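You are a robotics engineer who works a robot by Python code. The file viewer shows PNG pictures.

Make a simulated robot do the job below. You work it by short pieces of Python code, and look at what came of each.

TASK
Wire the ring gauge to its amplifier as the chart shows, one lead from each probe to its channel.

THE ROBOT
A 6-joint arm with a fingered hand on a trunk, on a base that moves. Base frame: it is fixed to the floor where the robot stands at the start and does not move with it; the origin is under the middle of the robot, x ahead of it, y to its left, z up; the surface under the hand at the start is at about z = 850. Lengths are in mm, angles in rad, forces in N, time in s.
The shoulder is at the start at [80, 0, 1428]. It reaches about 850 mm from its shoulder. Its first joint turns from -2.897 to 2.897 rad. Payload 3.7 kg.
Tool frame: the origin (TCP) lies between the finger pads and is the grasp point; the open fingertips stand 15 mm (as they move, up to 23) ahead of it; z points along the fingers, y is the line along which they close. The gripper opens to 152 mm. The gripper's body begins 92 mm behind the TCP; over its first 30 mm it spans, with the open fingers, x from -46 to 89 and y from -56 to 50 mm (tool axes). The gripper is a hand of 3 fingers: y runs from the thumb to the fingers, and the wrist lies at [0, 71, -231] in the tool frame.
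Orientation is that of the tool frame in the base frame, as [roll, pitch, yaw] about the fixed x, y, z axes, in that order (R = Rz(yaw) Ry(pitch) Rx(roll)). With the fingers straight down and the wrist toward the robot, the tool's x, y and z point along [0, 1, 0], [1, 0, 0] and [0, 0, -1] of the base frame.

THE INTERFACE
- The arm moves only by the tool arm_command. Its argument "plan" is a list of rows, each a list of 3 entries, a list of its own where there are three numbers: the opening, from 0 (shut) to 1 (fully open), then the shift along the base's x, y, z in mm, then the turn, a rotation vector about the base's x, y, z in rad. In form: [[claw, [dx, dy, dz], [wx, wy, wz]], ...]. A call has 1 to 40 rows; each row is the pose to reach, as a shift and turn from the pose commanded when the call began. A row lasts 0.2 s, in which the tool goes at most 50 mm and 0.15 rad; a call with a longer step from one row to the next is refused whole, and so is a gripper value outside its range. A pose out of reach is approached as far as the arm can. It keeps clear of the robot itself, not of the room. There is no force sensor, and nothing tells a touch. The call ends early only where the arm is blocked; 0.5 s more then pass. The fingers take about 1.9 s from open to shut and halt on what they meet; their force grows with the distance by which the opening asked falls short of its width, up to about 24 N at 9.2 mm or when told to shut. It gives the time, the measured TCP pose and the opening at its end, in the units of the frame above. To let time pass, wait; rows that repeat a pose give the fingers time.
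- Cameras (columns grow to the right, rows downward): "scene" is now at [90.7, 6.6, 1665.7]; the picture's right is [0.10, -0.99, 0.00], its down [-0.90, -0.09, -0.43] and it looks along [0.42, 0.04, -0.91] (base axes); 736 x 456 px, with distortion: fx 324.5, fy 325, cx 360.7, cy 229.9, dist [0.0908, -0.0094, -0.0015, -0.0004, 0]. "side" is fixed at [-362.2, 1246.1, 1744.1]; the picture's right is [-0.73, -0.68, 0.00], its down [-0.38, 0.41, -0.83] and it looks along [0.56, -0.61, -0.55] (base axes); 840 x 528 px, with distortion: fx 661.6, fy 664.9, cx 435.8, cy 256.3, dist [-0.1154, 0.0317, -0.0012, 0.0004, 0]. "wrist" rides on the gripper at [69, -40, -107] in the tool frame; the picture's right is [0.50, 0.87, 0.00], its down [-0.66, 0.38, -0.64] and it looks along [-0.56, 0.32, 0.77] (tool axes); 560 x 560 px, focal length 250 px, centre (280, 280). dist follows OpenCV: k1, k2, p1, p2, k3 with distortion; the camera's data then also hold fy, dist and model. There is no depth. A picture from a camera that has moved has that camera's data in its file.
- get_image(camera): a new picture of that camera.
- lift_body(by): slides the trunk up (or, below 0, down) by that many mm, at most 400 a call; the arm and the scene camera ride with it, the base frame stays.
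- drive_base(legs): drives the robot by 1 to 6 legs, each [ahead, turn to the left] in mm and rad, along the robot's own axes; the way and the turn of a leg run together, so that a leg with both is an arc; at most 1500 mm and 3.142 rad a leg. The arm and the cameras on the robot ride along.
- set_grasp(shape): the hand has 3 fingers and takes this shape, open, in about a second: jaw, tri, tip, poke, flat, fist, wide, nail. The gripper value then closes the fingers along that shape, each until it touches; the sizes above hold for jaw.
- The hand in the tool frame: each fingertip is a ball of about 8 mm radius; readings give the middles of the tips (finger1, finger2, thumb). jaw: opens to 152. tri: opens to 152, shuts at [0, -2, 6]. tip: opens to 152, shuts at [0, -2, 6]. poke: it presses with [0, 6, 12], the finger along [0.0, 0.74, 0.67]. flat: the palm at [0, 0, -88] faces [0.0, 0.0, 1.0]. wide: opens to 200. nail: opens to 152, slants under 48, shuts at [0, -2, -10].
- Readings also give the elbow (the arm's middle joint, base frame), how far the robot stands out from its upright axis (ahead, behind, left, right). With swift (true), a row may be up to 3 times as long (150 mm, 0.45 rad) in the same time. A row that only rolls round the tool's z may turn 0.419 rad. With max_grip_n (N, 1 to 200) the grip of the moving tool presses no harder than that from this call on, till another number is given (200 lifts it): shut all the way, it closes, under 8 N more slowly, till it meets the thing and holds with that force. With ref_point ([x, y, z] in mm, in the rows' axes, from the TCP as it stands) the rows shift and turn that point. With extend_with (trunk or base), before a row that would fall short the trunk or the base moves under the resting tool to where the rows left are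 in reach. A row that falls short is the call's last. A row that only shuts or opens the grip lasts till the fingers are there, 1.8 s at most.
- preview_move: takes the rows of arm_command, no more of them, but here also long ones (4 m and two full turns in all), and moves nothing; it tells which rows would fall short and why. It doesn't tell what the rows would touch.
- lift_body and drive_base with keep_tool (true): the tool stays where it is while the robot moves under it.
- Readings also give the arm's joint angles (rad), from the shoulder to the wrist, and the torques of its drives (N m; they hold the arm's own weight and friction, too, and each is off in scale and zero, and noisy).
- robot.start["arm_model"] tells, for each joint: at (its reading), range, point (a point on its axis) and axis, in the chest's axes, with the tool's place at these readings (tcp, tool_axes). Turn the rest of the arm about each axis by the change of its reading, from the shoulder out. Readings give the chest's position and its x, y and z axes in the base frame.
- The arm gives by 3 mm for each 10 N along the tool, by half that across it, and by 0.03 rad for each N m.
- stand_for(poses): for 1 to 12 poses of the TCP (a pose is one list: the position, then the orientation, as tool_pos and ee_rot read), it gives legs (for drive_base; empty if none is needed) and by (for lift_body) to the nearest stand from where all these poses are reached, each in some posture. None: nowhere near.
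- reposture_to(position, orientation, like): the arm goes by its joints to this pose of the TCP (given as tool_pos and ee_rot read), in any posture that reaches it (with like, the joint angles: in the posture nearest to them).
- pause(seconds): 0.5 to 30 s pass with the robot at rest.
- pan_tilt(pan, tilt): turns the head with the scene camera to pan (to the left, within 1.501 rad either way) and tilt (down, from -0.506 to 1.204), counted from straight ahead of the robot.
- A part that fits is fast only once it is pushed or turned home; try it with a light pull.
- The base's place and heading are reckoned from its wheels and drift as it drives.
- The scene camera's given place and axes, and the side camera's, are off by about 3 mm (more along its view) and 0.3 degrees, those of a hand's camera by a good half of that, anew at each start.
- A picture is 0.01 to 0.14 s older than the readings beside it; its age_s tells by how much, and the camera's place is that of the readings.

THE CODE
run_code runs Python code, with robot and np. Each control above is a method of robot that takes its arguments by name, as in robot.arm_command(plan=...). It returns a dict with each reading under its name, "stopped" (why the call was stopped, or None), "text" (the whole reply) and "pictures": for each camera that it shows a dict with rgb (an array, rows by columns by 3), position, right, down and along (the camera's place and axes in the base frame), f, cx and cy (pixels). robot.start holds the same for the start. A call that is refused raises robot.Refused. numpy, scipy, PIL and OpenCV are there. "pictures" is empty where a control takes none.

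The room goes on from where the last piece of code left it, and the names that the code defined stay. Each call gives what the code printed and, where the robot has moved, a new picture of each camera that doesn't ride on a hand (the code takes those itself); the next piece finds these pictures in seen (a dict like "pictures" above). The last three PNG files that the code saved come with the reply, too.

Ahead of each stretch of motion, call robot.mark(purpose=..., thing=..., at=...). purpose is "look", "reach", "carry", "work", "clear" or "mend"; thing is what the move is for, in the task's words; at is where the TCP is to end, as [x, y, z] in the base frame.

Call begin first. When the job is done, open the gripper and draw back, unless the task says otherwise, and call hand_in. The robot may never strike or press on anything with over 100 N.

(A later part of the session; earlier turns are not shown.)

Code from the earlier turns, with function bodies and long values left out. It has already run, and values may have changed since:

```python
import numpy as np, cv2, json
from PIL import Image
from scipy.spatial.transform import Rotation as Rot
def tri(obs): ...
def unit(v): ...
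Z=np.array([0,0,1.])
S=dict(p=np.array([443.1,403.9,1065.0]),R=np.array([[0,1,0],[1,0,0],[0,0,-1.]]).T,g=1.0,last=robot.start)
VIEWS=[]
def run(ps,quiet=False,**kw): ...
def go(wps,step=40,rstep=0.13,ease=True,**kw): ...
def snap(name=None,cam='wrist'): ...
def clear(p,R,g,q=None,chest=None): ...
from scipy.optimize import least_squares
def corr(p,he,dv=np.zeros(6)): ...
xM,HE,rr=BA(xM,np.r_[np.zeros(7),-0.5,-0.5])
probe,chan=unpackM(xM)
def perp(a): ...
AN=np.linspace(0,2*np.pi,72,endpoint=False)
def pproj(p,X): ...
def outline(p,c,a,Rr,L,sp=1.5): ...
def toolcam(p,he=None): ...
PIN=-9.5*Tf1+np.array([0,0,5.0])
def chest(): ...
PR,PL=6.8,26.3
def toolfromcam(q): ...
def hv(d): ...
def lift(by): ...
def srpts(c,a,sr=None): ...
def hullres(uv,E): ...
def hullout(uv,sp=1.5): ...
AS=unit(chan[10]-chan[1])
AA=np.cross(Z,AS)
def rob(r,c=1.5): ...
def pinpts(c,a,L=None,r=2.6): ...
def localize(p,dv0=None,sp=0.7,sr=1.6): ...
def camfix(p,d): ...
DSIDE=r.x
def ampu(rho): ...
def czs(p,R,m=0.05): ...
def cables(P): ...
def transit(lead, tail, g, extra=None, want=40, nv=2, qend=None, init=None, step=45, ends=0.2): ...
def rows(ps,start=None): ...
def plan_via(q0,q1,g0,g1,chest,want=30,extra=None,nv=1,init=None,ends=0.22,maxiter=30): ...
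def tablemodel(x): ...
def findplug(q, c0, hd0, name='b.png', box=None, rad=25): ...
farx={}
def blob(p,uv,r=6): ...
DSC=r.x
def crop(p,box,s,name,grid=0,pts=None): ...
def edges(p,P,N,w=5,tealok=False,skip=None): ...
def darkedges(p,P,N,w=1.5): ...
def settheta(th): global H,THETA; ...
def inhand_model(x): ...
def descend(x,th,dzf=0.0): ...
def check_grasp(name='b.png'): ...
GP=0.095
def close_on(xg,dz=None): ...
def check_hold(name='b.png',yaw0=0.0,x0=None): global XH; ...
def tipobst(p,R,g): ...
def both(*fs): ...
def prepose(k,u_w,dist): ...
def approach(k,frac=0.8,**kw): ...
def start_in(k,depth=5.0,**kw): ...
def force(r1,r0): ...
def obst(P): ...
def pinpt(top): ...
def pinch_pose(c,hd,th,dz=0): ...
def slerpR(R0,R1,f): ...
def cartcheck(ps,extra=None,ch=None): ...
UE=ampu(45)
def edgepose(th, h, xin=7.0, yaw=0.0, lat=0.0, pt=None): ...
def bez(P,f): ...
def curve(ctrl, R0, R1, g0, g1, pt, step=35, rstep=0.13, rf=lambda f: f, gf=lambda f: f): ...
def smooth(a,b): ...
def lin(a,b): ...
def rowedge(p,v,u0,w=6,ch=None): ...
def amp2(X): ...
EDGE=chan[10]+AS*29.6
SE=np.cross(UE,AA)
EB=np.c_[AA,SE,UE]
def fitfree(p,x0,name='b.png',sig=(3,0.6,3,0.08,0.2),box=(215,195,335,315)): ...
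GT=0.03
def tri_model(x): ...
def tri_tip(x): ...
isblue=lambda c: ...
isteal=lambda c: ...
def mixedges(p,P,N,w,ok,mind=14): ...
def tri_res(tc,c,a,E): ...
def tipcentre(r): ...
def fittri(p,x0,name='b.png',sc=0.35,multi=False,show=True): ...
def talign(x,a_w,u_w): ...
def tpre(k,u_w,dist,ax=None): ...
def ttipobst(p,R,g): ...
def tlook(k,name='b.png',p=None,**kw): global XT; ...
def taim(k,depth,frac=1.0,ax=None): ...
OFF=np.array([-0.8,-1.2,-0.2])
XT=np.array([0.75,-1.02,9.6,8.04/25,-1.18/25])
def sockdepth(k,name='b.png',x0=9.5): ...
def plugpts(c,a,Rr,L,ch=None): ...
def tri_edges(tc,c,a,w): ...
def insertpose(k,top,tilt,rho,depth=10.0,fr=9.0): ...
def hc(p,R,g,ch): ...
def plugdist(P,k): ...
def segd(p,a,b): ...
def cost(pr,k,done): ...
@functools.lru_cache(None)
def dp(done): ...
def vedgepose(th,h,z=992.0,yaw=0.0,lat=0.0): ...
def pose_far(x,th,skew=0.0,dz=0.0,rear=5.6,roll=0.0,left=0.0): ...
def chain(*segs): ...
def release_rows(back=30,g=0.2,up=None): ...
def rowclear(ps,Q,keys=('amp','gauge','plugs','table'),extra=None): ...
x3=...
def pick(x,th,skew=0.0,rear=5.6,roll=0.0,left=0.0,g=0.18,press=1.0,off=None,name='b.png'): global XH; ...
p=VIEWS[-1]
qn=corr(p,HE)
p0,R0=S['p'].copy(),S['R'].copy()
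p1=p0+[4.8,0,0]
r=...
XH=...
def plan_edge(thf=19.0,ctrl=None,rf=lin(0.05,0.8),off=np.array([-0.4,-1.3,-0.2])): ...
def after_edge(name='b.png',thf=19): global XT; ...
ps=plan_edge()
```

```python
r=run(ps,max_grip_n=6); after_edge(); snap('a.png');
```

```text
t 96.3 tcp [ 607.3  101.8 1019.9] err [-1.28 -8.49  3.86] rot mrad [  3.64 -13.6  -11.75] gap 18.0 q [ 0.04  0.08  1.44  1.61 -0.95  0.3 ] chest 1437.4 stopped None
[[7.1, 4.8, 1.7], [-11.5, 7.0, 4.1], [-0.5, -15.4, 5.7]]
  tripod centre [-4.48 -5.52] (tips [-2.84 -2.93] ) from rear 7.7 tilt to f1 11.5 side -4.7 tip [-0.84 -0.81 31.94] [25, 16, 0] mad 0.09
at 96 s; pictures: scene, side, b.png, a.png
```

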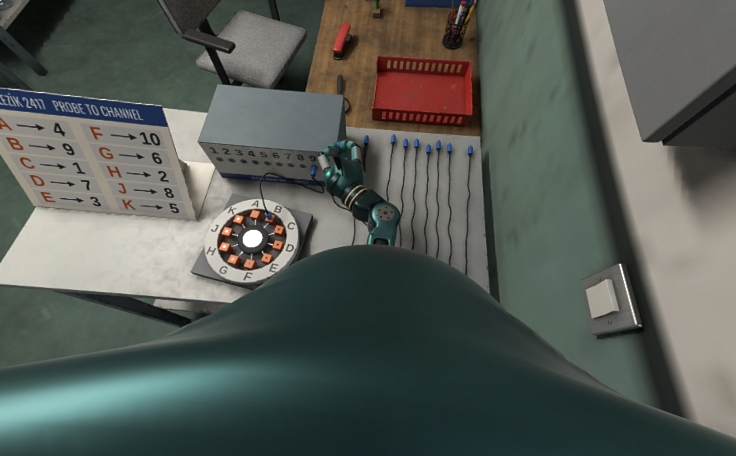

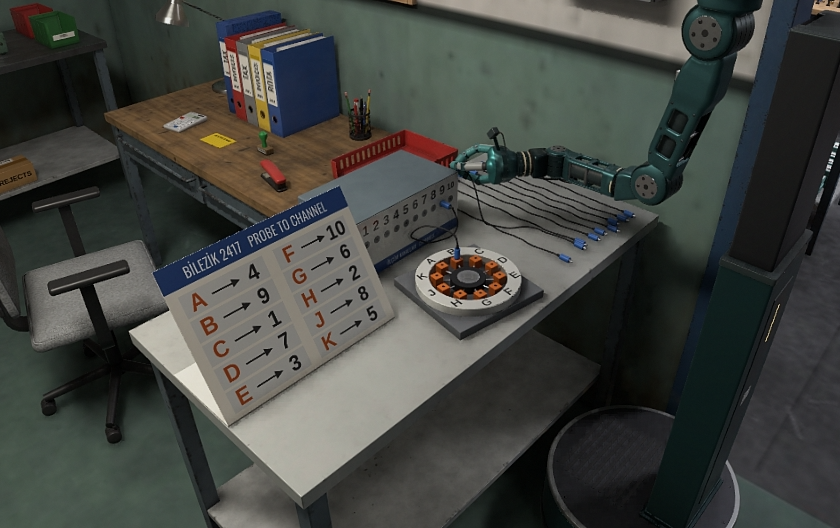

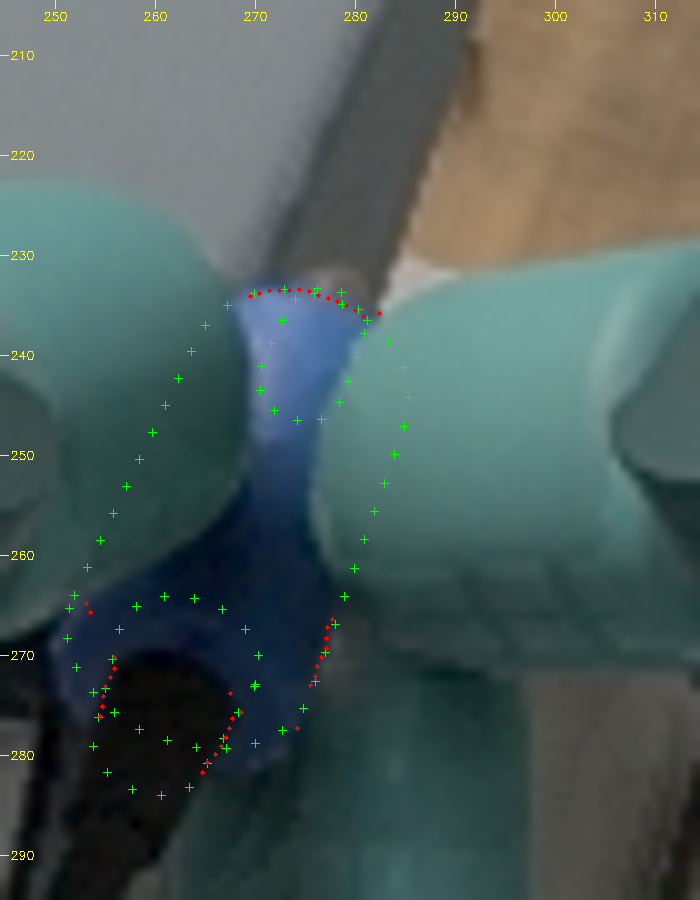

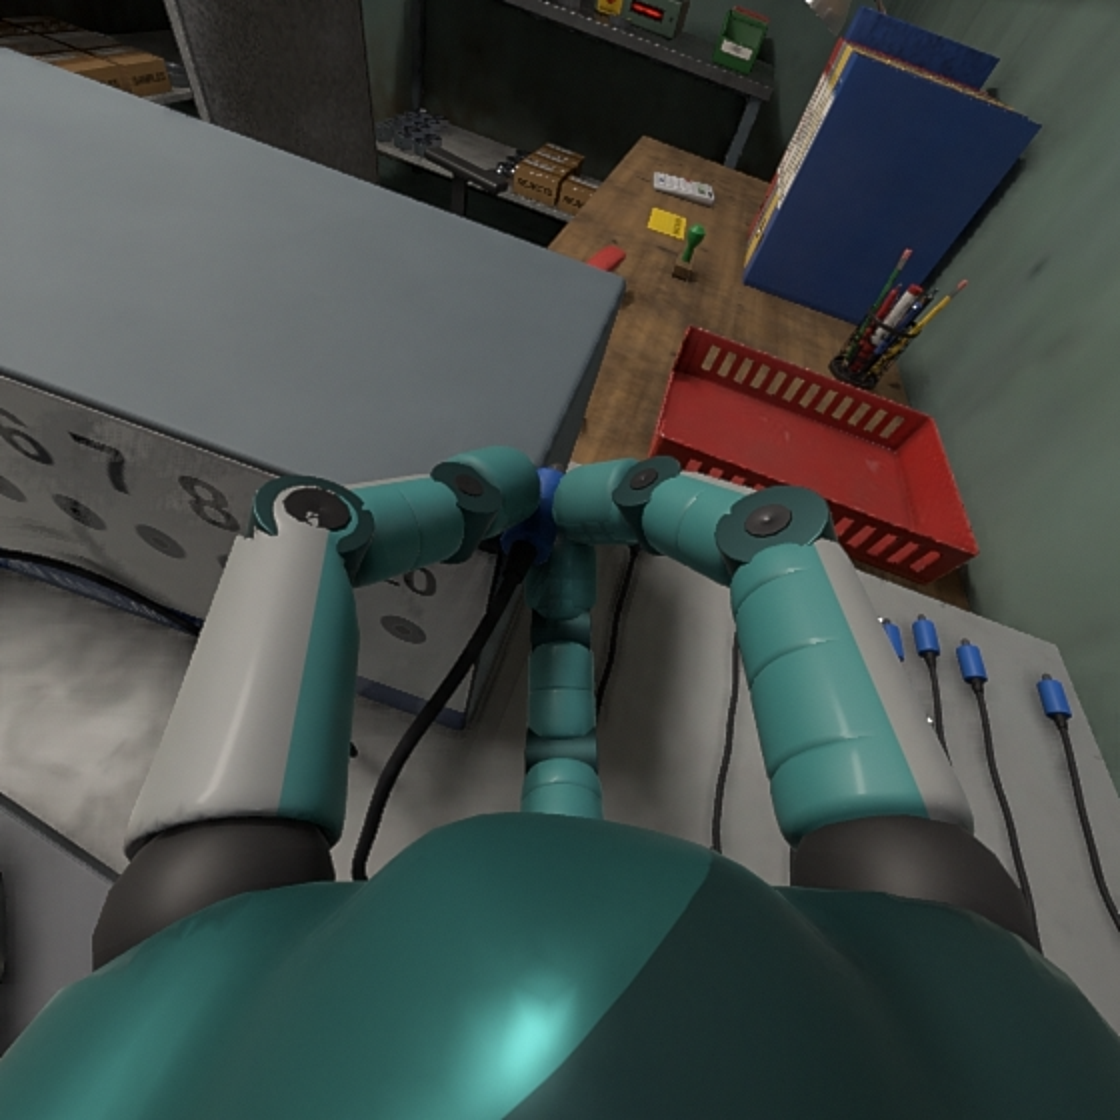

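```python
pp,RR=S['p'].copy(),S['R'].copy()
r=run([(pp+UE*1.0,RR,GP),(pp+UE*0.5,RR,GP),(pp,RR,GP)],max_grip_n=2); after_edge()
```

```text
t 97.3 tcp [ 607.8  107.4 1015.4] err [-0.78 -2.89 -0.64] rot mrad [ 1.79 -4.37 -1.4 ] gap 16.4 q [ 0.04  0.08  1.43  1.61 -0.95  0.3 ] chest 1438.0 stopped None
[[12.7, 7.4, 4.5], [-12.1, 7.1, 5.7], [0.1, -16.2, 5.2]]
  tripod centre [ 0.33 -0.9 ] (tips [ 0.39 -1.22] ) from rear 4.8 tilt to f1 20.5 side 3.1 tip [10.42  3.   33.51] [58, 16, 0] mad 0.16
at 97 s; pictures: scene, side, b.png
```

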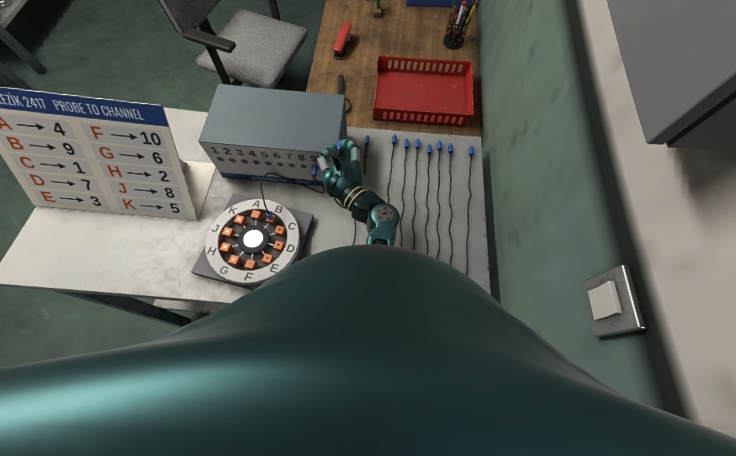

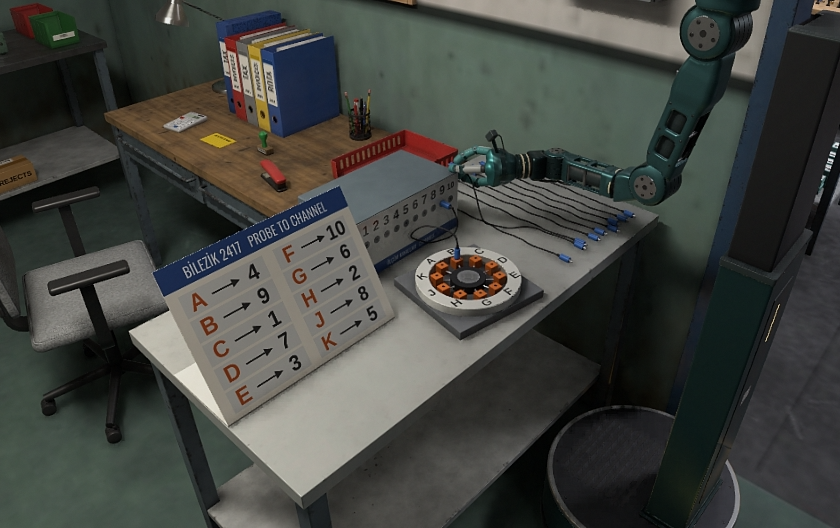

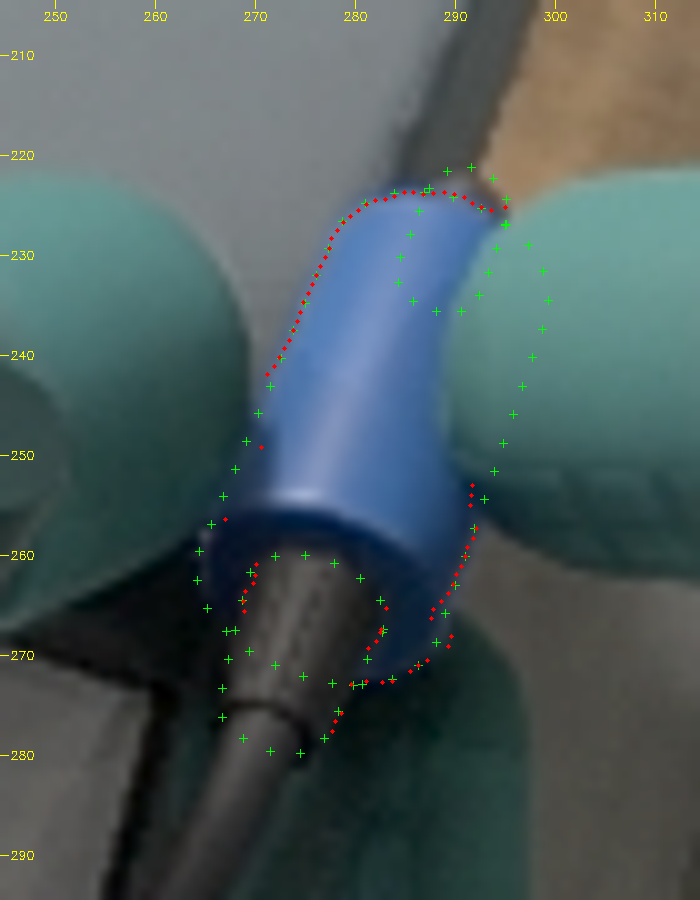

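```python
cen=np.array([0,0,5.0]); c0=S['p']+S['R']@cen; R1=Rot.from_rotvec(-SE*np.radians(3)).as_matrix()@S['R']
print(np.degrees(np.arcsin(-R1[:,2]@UE)),np.degrees(np.arcsin(-S['R'][:,2]@UE)))
Rh=slerpR(S['R'],R1,0.5)
ps=[(c0+UE*0.5-S['R']@cen,S['R'],0.12),(c0+UE*0.7+AA*2.5-Rh@cen,Rh,0.12),(c0+UE*0.7+AA*4.5-R1@cen,R1,0.12),(c0+UE*0.7+AA*4.5-R1@cen,R1,0.085)]
r=run(ps,max_grip_n=2); print(r['fingertips']); XT=fittri(snap(),XT+[0,0,3,0,0],sc=1.0,multi=True)
```

```text
16.00022331064971 19.0
t 99.4 tcp [ 613.2  107.6 1015.6] err [ 0.19 -2.44 -0.76] rot mrad [-2.85  3.32 -3.29] gap 13.2 q [ 0.01  0.09  1.4   1.66 -0.89  0.23] chest 1438.0 stopped None
[[12.8, 7.9, 6.1], [-11.6, 7.1, 5.7], [0.0, -14.2, 6.1]]
  tripod centre [0.22 0.19] (tips [0.83 0.08] ) from rear 2.3 tilt to f1 14.8 side 11.6 tip [10.84 -1.34 36.25] [52, 8, 0] mad 0.13
at 100 s; pictures: scene, side, b.png
```

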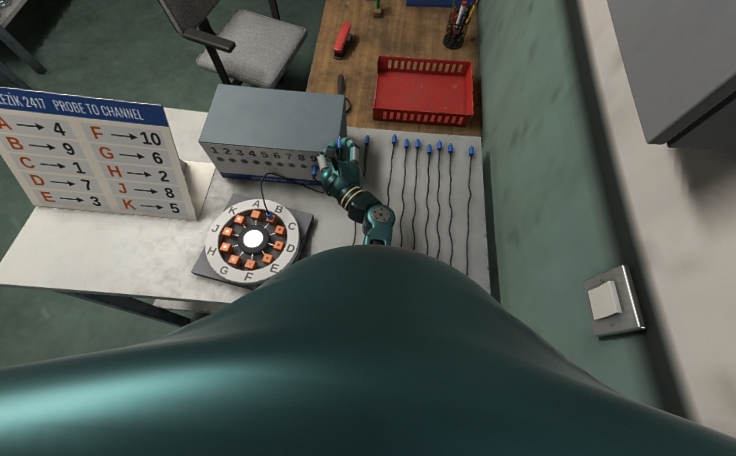

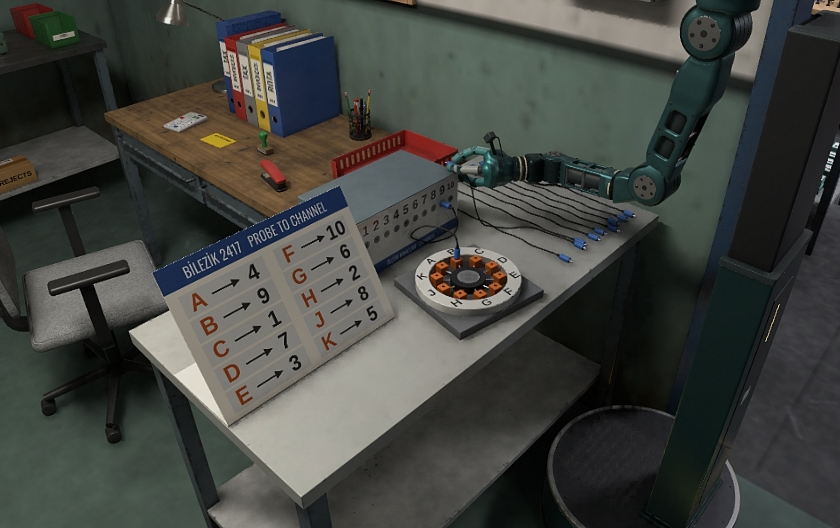

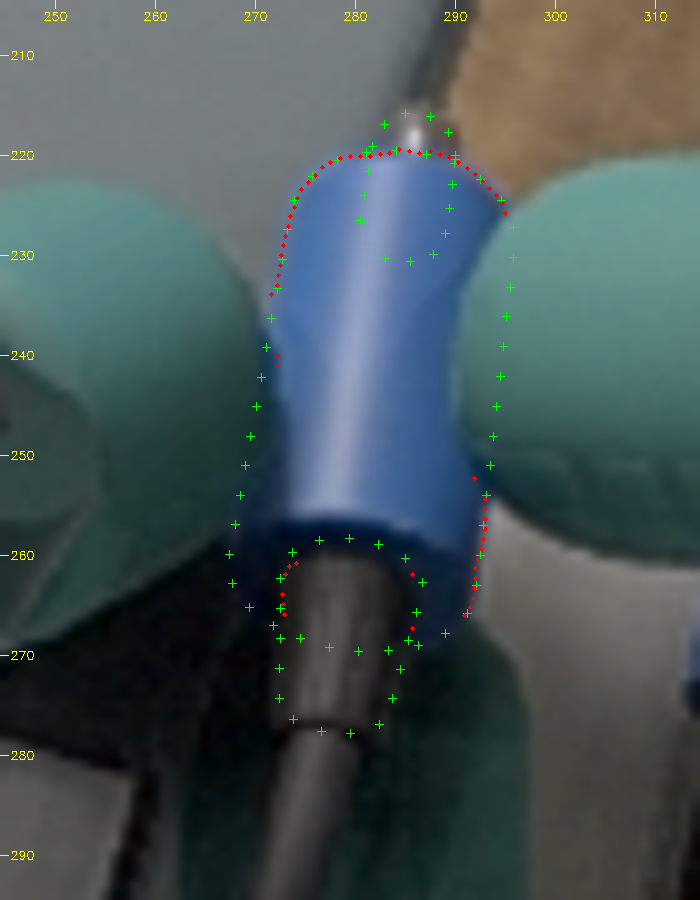

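```python
def rimpts(tc,c,a):
    e1,e2=perp(a); D=np.cos(AN)[:,None]*e1+np.sin(AN)[:,None]*e2
    return pproj(tc,c-a*(PL/2-0.12)+D*(PR-0.12))
def tri_edges(tc,c,a,w):
    P,N=outline(tc,c,a,PR,PL,1.0); us=pproj(tc,srpts(c,a)); up=pproj(tc,pinpts(c,a)); ub=pproj(tc,plugpts(c,a,PR,PL))
    m=hullres(us,P)>1.5
    E1=mixedges(tc,P[m],N[m],w,lambda P,ci,co:isblue(ci) and ci[2]-ci[1]>9 and (co[2]-co[1])<0.45*(ci[2]-ci[1]) and (not isteal(co) or P[1]>263) and (P[1]>250 or ci[2]>45))
    P,N=hullout(us,1.0); ax=unit(np.diff(pproj(tc,[c,c-a*5]),axis=0)[0]); m=np.abs(N@ax)<0.6
    E2=mixedges(tc,P[m],N[m],min(w,2),lambda P,ci,co:not isblue(ci) and not isteal(ci) and (isblue(co) or isteal(co)))
    P,N=hullout(rimpts(tc,c,a),1.0); m=N@ax<-0.6
    E3=mixedges(tc,P[m],N[m],w,lambda P,ci,co:isblue(co) and (isblue(ci) or ci.max()<30) and (co[2]>1.35*ci[2] or ci[2]>1.35*co[2]) and not isteal(ci))
    return E1,E2,E3
RIMB=0.0
def tri_res(tc,c,a,E):
    return np.r_[hullres(pproj(tc,plugpts(c,a,PR,PL)),E[0]),0.6*hullres(pproj(tc,srpts(c,a)),E[1]),0.8*(hullres(rimpts(tc,c,a),E[2])-RIMB)]
def fittri(p,x0,name='b.png',sc=0.35,multi=False,show=True):
    tc=toolcam(p); c0=tipcentre(p['r']); best=None
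    starts=[np.array(x0,float)]+([np.array(x0,float)+[0,0,d,tx,ty] for d in (-2.5,2.5) for tx,ty in ((0.1,0),(-0.05,0.09),(-0.05,-0.09))] if multi else [])
    for x in starts:
        for it,w in enumerate((5,3,2,1.5,1.5)):
            E=tri_edges(tc,*tri_model(x),w)
            if it==0: E=(E[0],E[1][:0],E[2])
            xs=x.copy()
            r=least_squares(lambda x:np.r_[rob(tri_res(tc,*tri_model(x),E)/0.45,4 if it==0 else 1.0),(x[:2]-c0)/sc,(x[2]-xs[2])/5,(x[3:]-xs[3:])/0.3],x,x_scale='jac'); x=r.x
        n=[len(e) for e in E]; mad=np.median(np.abs(r.fun[:sum(n)]))*0.45 if sum(n) else 9; s=sum(n)/(mad+0.3)
        if best is None or s>best[0]: best=(s,x,E,n,mad,r)
    s,x,E,n,mad,r=best; tip,a=tri_tip(x)
    if show: print('  tripod centre',x[:2],'(tips',c0,') from rear %.1f'%x[2],'tilt to f1 %.1f side %.1f'%(np.degrees(np.arcsin(a@hv(30))),np.degrees(np.arcsin(a@hv(-60)))),'tip',tip,n,'mad %.2f'%mad,'rim res %.2f'%(np.median(hullres(rimpts(tc,*tri_model(x)),E[2])) if n[2] else 0))
    if name:
        c,a=tri_model(x); box=(245,205,315,295); s_=10
        im=crop(tc,box,s_,name,10,np.vstack([outline(tc,c,a,PR,PL,3)[0],hullout(pproj(tc,pinpts(c,a)),2.5)[0],hullout(pproj(tc,srpts(c,a)),3)[0]]))
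        for u,v in np.vstack(E): cv2.circle(im,(int((u-box[0]+0.5)*s_),int((v-box[1]+0.5)*s_)),2,(255,0,0),-1)
        Image.fromarray(im).save(name)
    return x
xr=np.array([0.7,-1,9.3,0.25,0])
for v in VIEWS[52:58]:
    qq=corr(v,HE,v['dv']); x=fittri(v,xr,name=None); tp,tR=toolfromcam(qq); tip,a=tri_tip(x); d=tp+tR@tip-chan[9]
    print('     ',v['r']['clock'],'lat',np.array([d@-AS,d[2]]),'depth %.2f'%(d@AA))
fittri(VIEWS[-2],np.array([0.3,-0.9,4.8,0.35,0.13]),sc=0.7,name=None)
XT=fittri(VIEWS[-1],np.array([0.5,0,4.5,0.45,-0.1]),sc=0.7,multi=True)
qn=localize(VIEWS[-1]); tp,tR=toolfromcam(qn); c,a=tri_model(XT); cw=tp+tR@c; aw=tR@a
print('axis',aw@EB,'rear',(cw-aw*13.15-EDGE)@EB,'front',(cw+aw*13.15-EDGE)@EB,'centre of hand',(tp+tR@cen-EDGE)@EB)
```

```text
tripod centre [ 0.69 -1.06] (tips [ 0.8  -0.68] ) from rear 8.1 tilt to f1 10.8 side 3.4 tip [ 5.93  0.08 31.63] [45, 22, 25] mad 0.11 rim res 0.03
      77.7 lat [-0.29 -1.39] depth -5.36
  tripod centre [ 0.76 -1.04] (tips [ 0.8  -0.95] ) from rear 8.9 tilt to f1 11.1 side 6.0 tip [ 6.52 -0.88 30.74] [42, 22, 24] mad 0.16 rim res 0.04
      78.7 lat [0.06 0.35] depth 3.71
  tripod centre [ 0.65 -1.02] (tips [ 0.72 -1.  ] ) from rear 9.0 tilt to f1 11.2 side 4.8 tip [ 6.16 -0.38 30.67] [43, 24, 25] mad 0.18 rim res -0.01
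      79.6 lat [-0.1   0.15] depth 7.77
  tripod centre [ 0.67 -1.04] (tips [ 0.72 -1.  ] ) from rear 9.5 tilt to f1 11.8 side 5.3 tip [ 6.43 -0.48 30.19] [53, 29, 26] mad 0.17 rim res 0.03
      80.0 lat [0.04 0.08] depth 9.66
  tripod centre [ 0.66 -0.97] (tips [ 0.72 -1.  ] ) from rear 9.8 tilt to f1 12.3 side 5.1 tip [ 6.52 -0.22 29.81] [47, 25, 25] mad 0.15 rim res -0.05
      80.4 lat [-0.13  0.12] depth 9.80
  tripod centre [ 0.68 -1.1 ] (tips [ 0.83 -0.93] ) from rear 8.4 tilt to f1 11.1 side 5.7 tip [ 6.51 -0.83 31.29] [48, 25, 24] mad 0.18 rim res 0.03
      81.3 lat [-0.03  0.24] depth 9.60
  tripod centre [ 0.71 -1.  ] (tips [ 0.39 -1.22] ) from rear 4.9 tilt to f1 19.3 side 2.1 tip [ 9.98  3.09 33.68] [55, 18, 24] mad 0.13 rim res 0.04
  tripod centre [ 0.56 -0.02] (tips [0.83 0.08] ) from rear 3.2 tilt to f1 15.9 side 12.6 tip [11.68 -1.7  35.02] [52, 7, 23] mad 0.13 rim res -0.01
  loc [6] dv [-0.86 -0.23 -0.62 -0.73  1.01  0.64] maxres 0.06
axis [0.98 0.2  0.  ] rear [13.28 -2.28  7.7 ] front [39.04  3.    7.81] centre of hand [16.32 -1.92  7.26]
at 100 s; pictures: b.png
```

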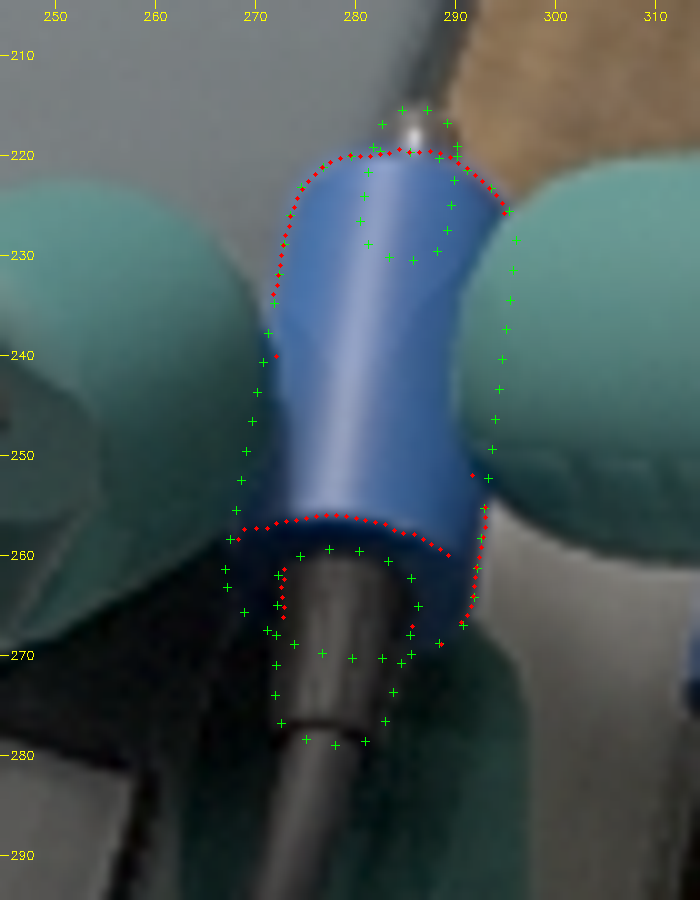

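```python
pp,RR=S['p'].copy(),S['R'].copy()
r=run([(pp+SE*0.6,RR,GT),(pp+SE*1.0+UE*0.3,RR,GT),(pp+SE*1.0+UE*0.3,RR,GT)],max_grip_n=15); print(r['fingertips'])
XT=fittri(snap(),XT,sc=0.5,multi=True)
```

```text
t 100.7 tcp [ 613.4  110.1 1015.6] err [ 0.4  -0.44 -1.68] rot mrad [-2.85  3.32 -5.29] gap 12.2 q [ 0.01  0.08  1.41  1.66 -0.88  0.23] chest 1438.0 stopped None
[[11.6, 6.8, 6.2], [-10.4, 5.6, 4.5], [-0.1, -13.3, 5.3]]
  tripod centre [ 0.89 -0.25] (tips [ 0.95 -0.45] ) from rear 3.8 tilt to f1 12.6 side 8.0 tip [ 9.03 -0.61 35.41] [41, 17, 21] mad 0.12 rim res -0.02
at 101 s; pictures: scene, side, b.png
```

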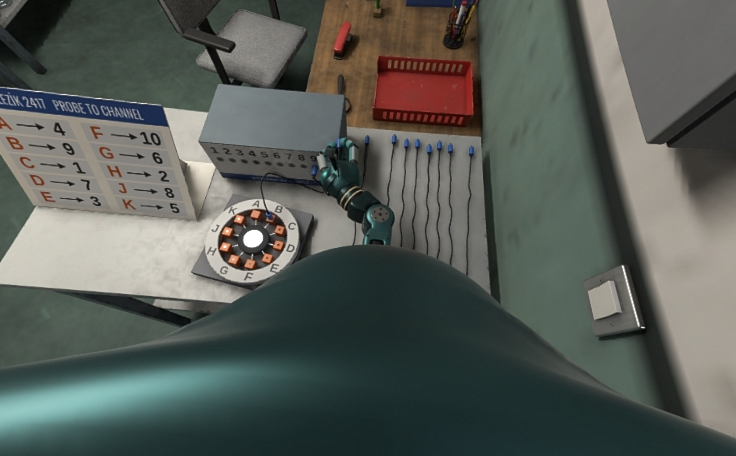

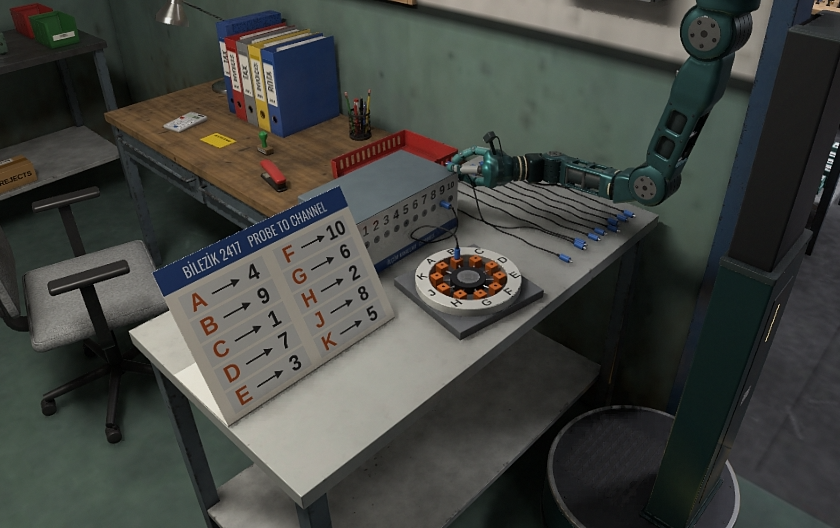

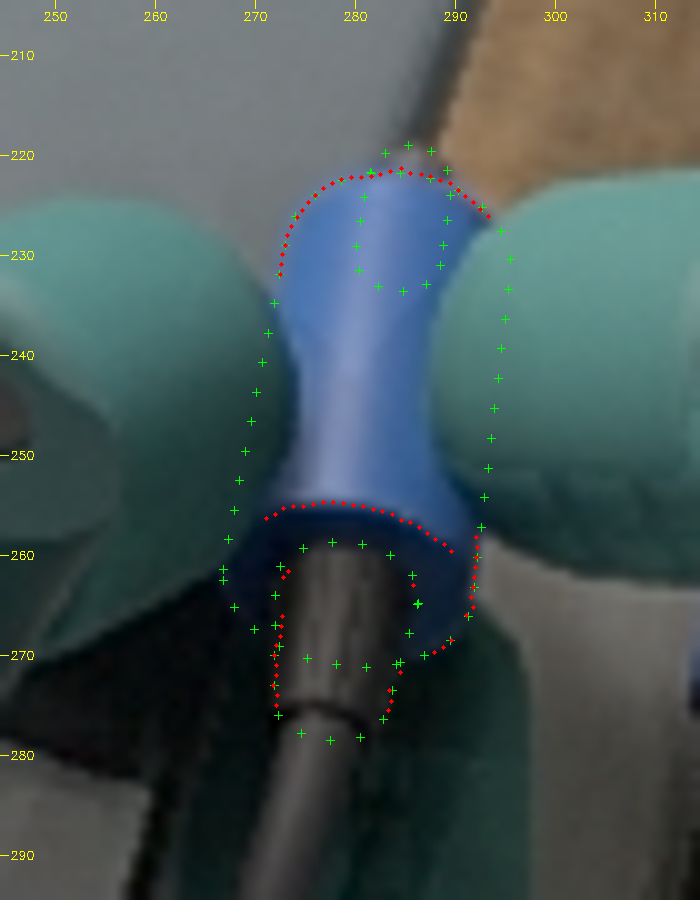

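```python
def both_views(name='a.png',sb=(370,150,660,330),cb=(170,120,420,300)):
    sd=camfix(snap(cam='side'),DSIDE); sc=camfix(snap(cam='scene'),DSC)
    a=crop(sd,sb,4,name,20); b=crop(sc,cb,4,name,20); h=max(a.shape[0],b.shape[0])
    pad=lambda x:np.pad(x,((0,h-x.shape[0]),(0,0),(0,0)))
    Image.fromarray(np.hstack([pad(a),pad(b)])).save(name); return sd,sc
sd,sc=both_views()
for rho in (-40,-20,0,15,30,45,60):
    p_,R_=tpre(5,ampu(rho),-10); o=hc(p_,R_,0.1,1438)
    print(rho,o and ({a:round(b) for a,b in o[0].items() if b<35},np.round(o[1],2)))
```

```text
-40 ({'amp': 7, 'gauge': 1, 'plugs': 12}, array([-0.9 ,  0.51,  0.68, -0.91, -0.8 ,  1.83]))
-20 ({'amp': 7, 'gauge': 14, 'plugs': 8}, array([-0.85,  0.38,  0.94, -0.74, -0.62,  1.87]))
0 ({'amp': 7, 'gauge': 26, 'plugs': 3}, array([-0.8 ,  0.3 ,  1.05, -0.61, -0.38,  1.98]))
15 ({'amp': 7, 'gauge': 18, 'plugs': 0}, array([-0.76,  0.26,  1.07, -0.6 , -0.16,  2.15]))
30 ({'amp': 7, 'gauge': 10, 'plugs': -4}, array([-0.72,  0.24,  1.04,  0.  ,  0.08,  1.72]))
45 ({'amp': 7, 'gauge': 4, 'plugs': -7}, array([-0.69,  0.24,  0.95, -0.16,  0.34,  2.08]))
60 ({'amp': 7, 'gauge': 1, 'plugs': -9}, array([-0.67,  0.28,  0.79, -0.11,  0.64,  2.22]))
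at 101 s; pictures: none, as the robot has not moved
```

```python
import os
print(os.getcwd(),[(f,os.path.getsize(f)) for f in os.listdir('.') if f.endswith('png')])
def both_views(name='a.png',sb=(370,150,660,330),cb=(170,120,420,300),s=3):
    sd=camfix(snap(cam='side'),DSIDE); sc=camfix(snap(cam='scene'),DSC)
    a=crop(sd,sb,s,name,20); b=crop(sc,cb,s,name,20); h=max(a.shape[0],b.shape[0])
    pad=lambda x:np.pad(x,((0,h-x.shape[0]),(0,0),(0,0)))
    Image.fromarray(np.hstack([pad(a),pad(b)])).save(name); return sd,sc
sd,sc=both_views()
```

```text
/workdir/runs/start0 [('wrist.png', 1083363), ('now_scene.png', 952804), ('a.png', 1112222), ('c.png', 717028), ('scene.png', 1077357), ('now_side.png', 1431774), ('side.png', 935230), ('b.png', 224417), ('now_wrist.png', 862755)]
at 101 s; pictures: a.png
```

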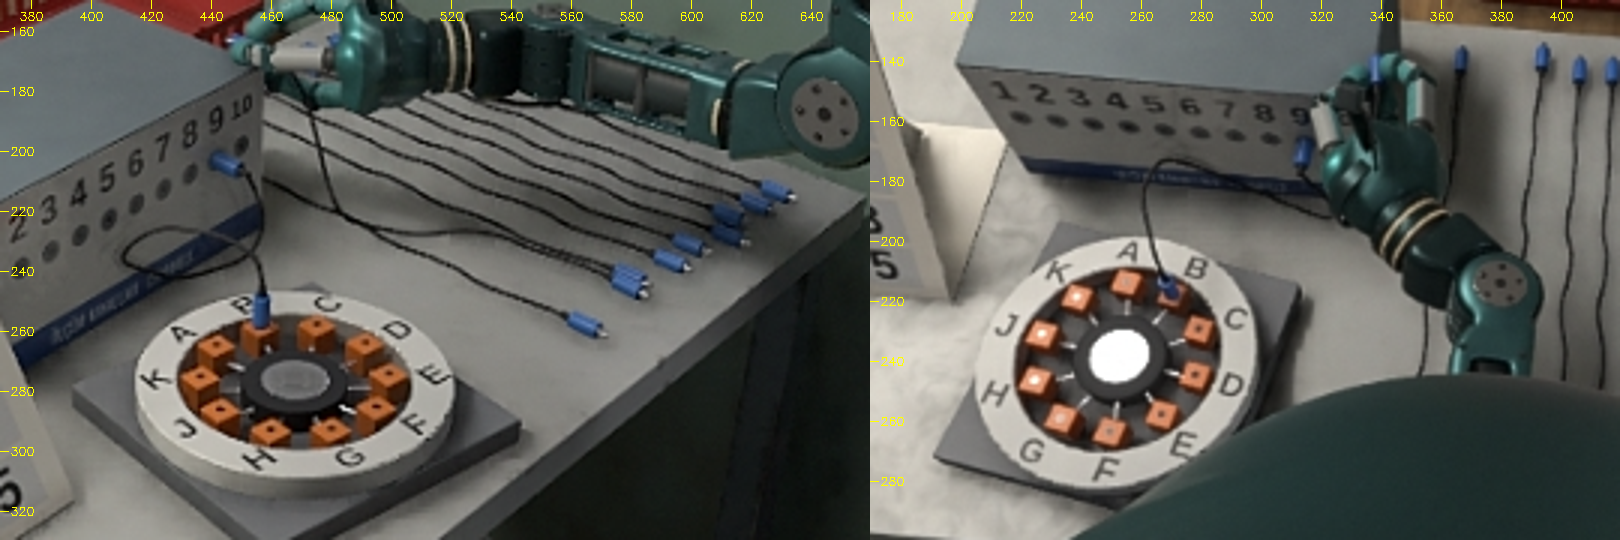

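```python
print(dp(('C',))); print(dp(('C','H')))
for rho in (-40,-20,0,15,30,45,60):
    p_,R_=tpre(1,ampu(rho),-20); 
    print(rho,czs(p_,R_,0.05))
    o=hc(*tpre(1,ampu(rho),-10),0.1,1380)
    print('   ',o and ({a:round(b) for a,b in o[0].items() if b<45},np.round(o[1],2)))
for a,b in [((455,222),(311,184)),((412,235),(268,172))]: print(tri([(sd,np.array(a,float)),(sc,np.array(b,float))]))
```

```text
(np.float64(26.026534790896743), (('H', 2, 9, -35, ()), ('E', 3, 9, -35, ()), ('A', 4, 9, -35, ('C', 'E')), ('F', 10, 9, -35, ()), ('K', 5, 2, -8, ()), ('G', 6, 6, -20, ()), ('J', 8, 9, 35, ('H',)), ('D', 7, -1, 55, ())))
(np.float64(26.026534790896743), (('E', 3, 9, -35, ()), ('A', 4, 9, -35, ('C', 'E')), ('F', 10, 9, -35, ()), ('K', 5, 2, -8, ()), ('G', 6, 6, -20, ()), ('J', 8, 9, 35, ('H',)), ('D', 7, -1, 55, ())))
-40 (1000, 1300)
    None
-20 (1000, 1360)
    None
0 (1000, 1390)
    ({'amp': 7, 'gauge': 34, 'chart': -1}, array([-0.99,  0.66,  0.65, -0.92, -0.48,  2.36]))
15 (1000, 1400)
    ({'amp': 7, 'gauge': 29, 'chart': -3}, array([-0.96,  0.58,  0.77, -1.06, -0.33,  2.66]))
30 (1000, 1400)
    ({'amp': 7, 'gauge': 24, 'chart': -2}, array([-0.94,  0.53,  0.79, -1.72, -0.22, -2.79]))
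45 (1000, 1390)
    ({'amp': 7, 'gauge': 23, 'chart': 2}, array([-0.92,  0.52,  0.73, -2.57, -0.33, -1.75]))
60 (1000, 1380)
    ({'table': 44, 'amp': 7, 'gauge': 22, 'chart': 10}, array([-0.91,  0.56,  0.55,  0.3 ,  0.61,  1.85]))
(array([554.33, 183.04, 915.07]), [array([-2.  , -1.76]), array([0.46, 2.4 ])])
(array([579.31, 305.36, 920.62]), [array([-1.04, -0.99]), array([0.28, 1.25])])
at 101 s; pictures: none, as the robot has not moved
```

```python
for k in (1,2):
  for rho in (-45,-35,-25,-15,0):
    for yw in (0,4):
        ax=Rot.from_euler('z',yw,degrees=True).apply(AA)
        p_,R_=tpre(k,ampu(rho),-10,ax); z=czs(*tpre(k,ampu(rho),-20,ax),0.05); o=hc(p_,R_,0.16,1290)
        print(k,rho,yw,z,o and ({a:round(b) for a,b in o[0].items() if b<45},np.round(o[1],2)))
```

```text
1 -45 0 (1000, 1290) ({'table': 36, 'amp': 6, 'gauge': 33, 'chart': 0}, array([-1.06,  0.89,  0.52, -0.84, -1.11,  1.69]))
1 -45 4 (1000, 1320) ({'table': 36, 'amp': 7, 'gauge': 28, 'chart': 6}, array([-1.05,  0.77,  0.76, -0.77, -1.14,  1.53]))
1 -35 0 (1000, 1320) ({'table': 40, 'amp': 6, 'gauge': 36, 'chart': 9}, array([-1.05,  0.79,  0.76, -0.75, -1.08,  1.69]))
1 -35 4 (1000, 1340) ({'table': 40, 'amp': 7, 'gauge': 32, 'chart': 13}, array([-1.03,  0.71,  0.92, -0.69, -1.08,  1.56]))
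1 -25 0 (1000, 1340) ({'amp': 6, 'gauge': 39, 'chart': 8}, array([-1.03,  0.72,  0.91, -0.68, -1.02,  1.72]))
1 -25 4 (1000, 1370) ({'amp': 7, 'gauge': 35, 'chart': 14}, array([-1.01,  0.65,  1.03, -0.6 , -1.02,  1.6 ]))
1 -15 0 (1000, 1370) ({'amp': 6, 'gauge': 40, 'chart': 4}, array([-1.01,  0.66,  1.02, -0.61, -0.94,  1.78]))
1 -15 4 (1000, 1390) ({'amp': 7, 'gauge': 38, 'chart': 9}, array([-0.99,  0.6 ,  1.13, -0.53, -0.94,  1.66]))
1 0 0 (1000, 1390) ({'amp': 6, 'gauge': 33, 'chart': -2}, array([-0.99,  0.58,  1.15, -0.54, -0.8 ,  1.89]))
1 0 4 (1000, 1400) ({'amp': 6, 'gauge': 33, 'chart': 3}, array([-0.96,  0.54,  1.23, -0.42, -0.79,  1.75]))
2 -45 0 (1000, 1340) ({'table': 36, 'amp': 6, 'gauge': 13, 'chart': -1}, array([-1.03,  0.71,  0.88, -0.77, -1.21,  1.52]))
2 -45 4 (1000, 1360) ({'table': 36, 'amp': 7, 'gauge': 8, 'chart': 5}, array([-1.01,  0.64,  1.02, -0.73, -1.2 ,  1.41]))
2 -35 0 (1000, 1360) ({'table': 40, 'amp': 6, 'gauge': 20, 'chart': 9}, array([-1.01,  0.66,  1.01, -0.7 , -1.15,  1.57]))
2 -35 4 (1000, 1380) ({'table': 40, 'amp': 7, 'gauge': 15, 'chart': 15}, array([-1.  ,  0.59,  1.12, -0.64, -1.14,  1.46]))
2 -25 0 (1000, 1380) ({'amp': 6, 'gauge': 27, 'chart': 18}, array([-1.  ,  0.6 ,  1.12, -0.62, -1.08,  1.62]))
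2 -25 4 (1000, 1400) ({'amp': 7, 'gauge': 22, 'chart': 25}, array([-0.98,  0.55,  1.22, -0.55, -1.07,  1.51]))
2 -15 0 (1000, 1400) ({'amp': 6, 'gauge': 33, 'chart': 28}, array([-0.98,  0.56,  1.21, -0.55, -0.99,  1.69]))
2 -15 4 (1000, 1420) ({'amp': 7, 'gauge': 29, 'chart': 34}, array([-0.95,  0.51,  1.29, -0.47, -0.98,  1.57]))
2 0 0 (1000, 1420) ({'amp': 6, 'gauge': 26, 'chart': 30}, array([-0.95,  0.49,  1.31, -0.47, -0.84,  1.8 ]))
2 0 4 (1000, 1430) ({'amp': 6, 'gauge': 26, 'chart': 35}, array([-0.92,  0.45,  1.38, -0.35, -0.83,  1.67]))
at 101 s; pictures: none, as the robot has not moved
```

```python
print(dp(('H',)))
def plan_to_channel(k,rho,cz,dist=8.0,yaw=0.0,pitch=0.0,ztop=1015,off=OFF,xb=30):
    ax=(Rot.from_euler('z',yaw,degrees=True)*Rot.from_rotvec(-AS*np.radians(pitch))).apply(AA)
    pk,Rk=tpre(k,ampu(rho),dist,ax); dz=chest()[2]-cz; pk=pk-off+Z*dz
    tt=tri_tip(XT)[0]; p0,R0=S['p']+UE*7-AA*4,S['R']; t0=p0+R0@tt; t1=pk+Rk@tt
    x_=chan[k][0]-xb
    ctrl=[t0,np.array([x_-25,t0[1]+5,ztop+15]),np.array([x_-15,t0[1]+0.3*(t1[1]-t0[1]),ztop]),np.array([x_,t1[1]-10,max(ztop,t1[2])+10]),t1+([-10,0,12] if dz<30 else [-8,-15,3]),t1]
    S_=dict(S); ps=[(S['p']+UE*3,R0,GT),(p0,R0,GT)]+curve(ctrl,R0,Rk,GT,GT,tt,step=42,rf=lin(0.12,0.8))
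    Q=cartcheck(ps,ttipobst); rowclear(ps,Q,('amp','tip','plugs','chart'),ttipobst); print('  ',np.round(Q[:,4],2))
    return ps,dz
ps,dz=plan_to_channel(2,-15,1380,dist=9)
```

```text
(np.float64(22.026534790896743), (('E', 3, 9, -35, ()), ('A', 4, 9, -35, ('E',)), ('C', 1, 6, 35, ()), ('F', 10, 9, -35, ()), ('K', 5, 2, -8, ()), ('G', 6, 6, -20, ()), ('J', 8, 9, 35, ('H',)), ('D', 7, -1, 55, ())))
joint step 6 0.4399673425898838
joint step 7 0.48494138852965785
rows 14 min clearance {'amp': (1, 0), 'chart': (39, 13), 'plugs': (58, 5), 'tip': (8, 13)}
  path (613, 108, 1019) (587, 108, 1023) (539, 146, 1023) (525, 209, 1021) (525, 281, 1018) (532, 343, 1014) (542, 386, 1008)
  q range [-1.01 -0.15  0.86 -0.76 -0.9   0.24] [ 0.03  0.56  1.78  1.66 -0.45  2.  ]
   amp [1, 4, 4, 30, 45, 54, 57, 58, 56, 52, 47, 42, 35, 26]
   tip [11, 14, 14, 16, 27, 34, 38, 38, 35, 31, 27, 22, 16, 8]
   plugs [75, 79, 77, 68, 62, 58, 63, 80, 65, 61, 68, 79, 91, 99]
   chart [99, 99, 99, 99, 99, 99, 99, 99, 99, 99, 98, 75, 55, 38]
   [-0.89 -0.9  -0.89 -0.82 -0.69 -0.54 -0.45 -0.46 -0.54 -0.63 -0.71 -0.77 -0.8  -0.74]
at 101 s; pictures: none, as the robot has not moved
```

```python
robot.mark(purpose='carry',thing='far plug of the lead for H to channel 2',at=(ps[-1][0]-Z*dz+AA*19).tolist())
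r=run(ps,max_grip_n=18)
if not r['stopped']:
    lift(-dz); d,aw=tlook(2); sd,sc=both_views()
```

```text
t 104.0 tcp [ 551.5  400.  1002.1] err [ 1.24 -1.27 -0.9 ] rot mrad [ 0.56 -2.74 -0.8 ] gap 13.1 q [-1.01  0.55  0.87 -0.76 -0.74  2.  ] chest 1438.0 stopped None
lift 105.4 [550.6, 397.8, 943.5] err [ 0.34 -3.47 -1.5 ] [-0.3, 0.1, 1380.0] None
  loc [1, 2, 5] dv [-1.43 -0.71 -1.04 -0.72  0.96 -1.72] maxres 0.16
  tripod centre [ 0.28 -0.61] (tips [ 0.72 -0.18] ) from rear 3.6 tilt to f1 7.7 side 3.8 tip [ 5.01 -0.33 36.32] [39, 18, 19] mad 0.18 rim res -0.09
  tip-hole lateral [ 0.09 -5.33 -4.54] depth -8.74 tilt 6.6 deg [ 0.99 -0.08 -0.06] | tcp-cmd [-0.33 -3.28 -2.05]
at 106 s; pictures: scene, side, b.png, a.png
```

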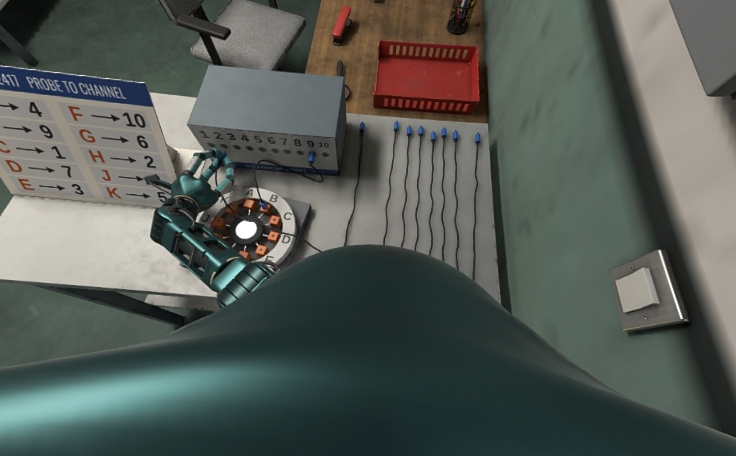

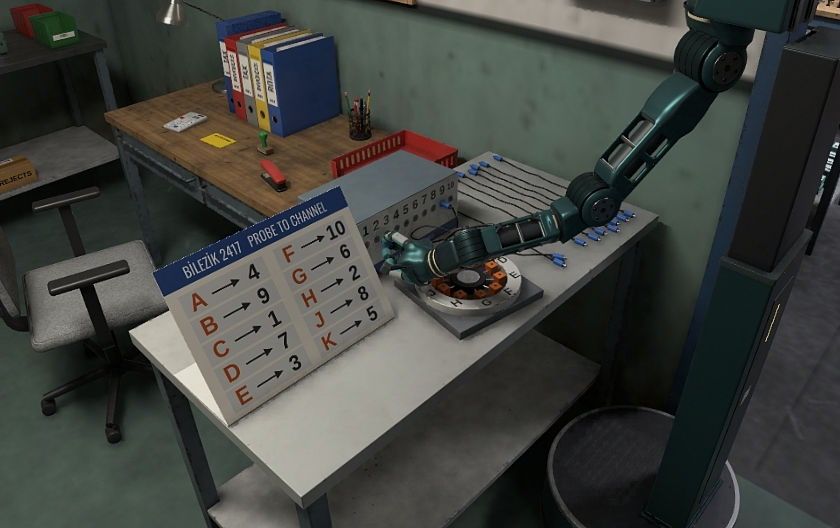

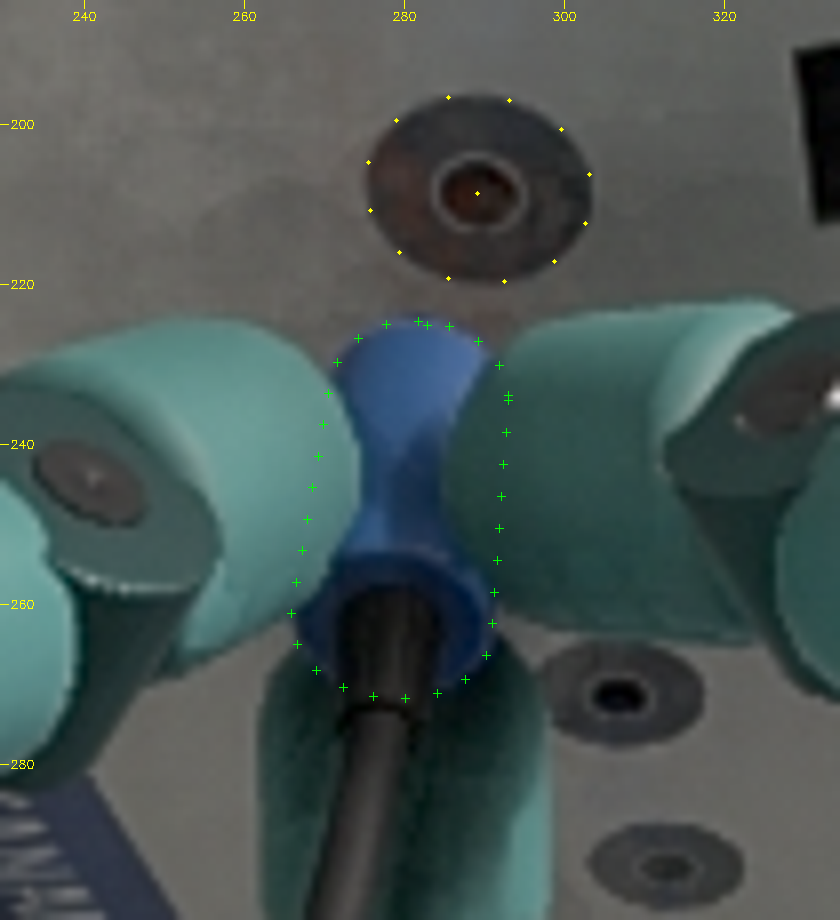

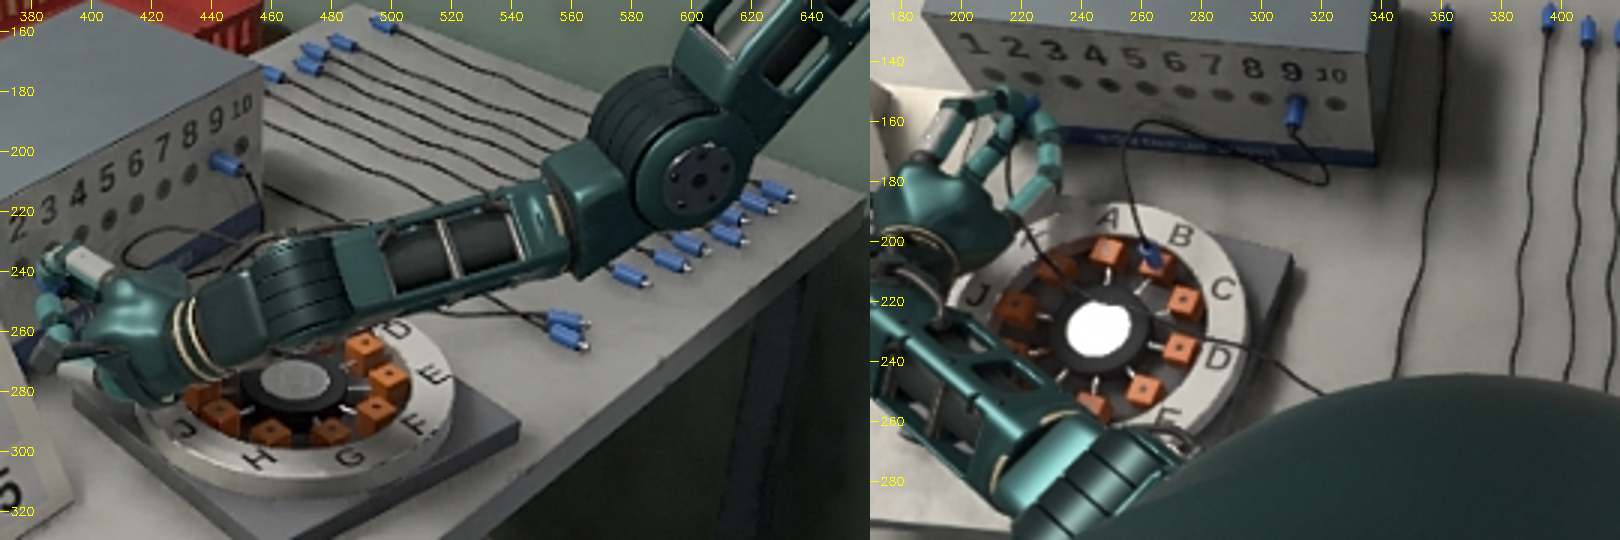

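```python
def tapproach(k,depth=-3.5,frac=0.8,**kw):
    pn,Rn=taim(k,depth,frac=frac)
    print('  ',{a:round(b) for a,b in clear(pn+(S['true'][0]-S['p']),Rn,0.1).items() if b<30})
    r=go([(pn,Rn,GT)],step=6,rstep=0.06,ease=False); return tlook(k,**kw)
d,aw=tapproach(2)
```

```text
{'amp': 22, 'gauge': 23}
t 106.4 tcp [554.7 403.  946.1] err [-0.49 -0.86 -1.57] rot mrad [ 0.26 -1.38 -1.37] gap 11.8 q [-0.99  0.51  0.9  -0.77 -0.65  1.93] chest 1380.0 stopped None
  loc [1, 6] dv [-0.27  0.71 -0.77  0.27  0.59  0.01] maxres 0.05
  tripod centre [ 0.67 -0.32] (tips [ 0.72 -0.44] ) from rear 5.6 tilt to f1 8.8 side 9.8 tip [ 7.12 -2.41 33.93] [36, 11, 17] mad 0.32 rim res -0.15
  tip-hole lateral [-0.07  4.19  0.22] depth -6.69 tilt 5.1 deg [ 0.99  0.1  -0.02] | tcp-cmd [-1.53 -2.39 -2.16]
at 106 s; pictures: scene, side, b.png
```

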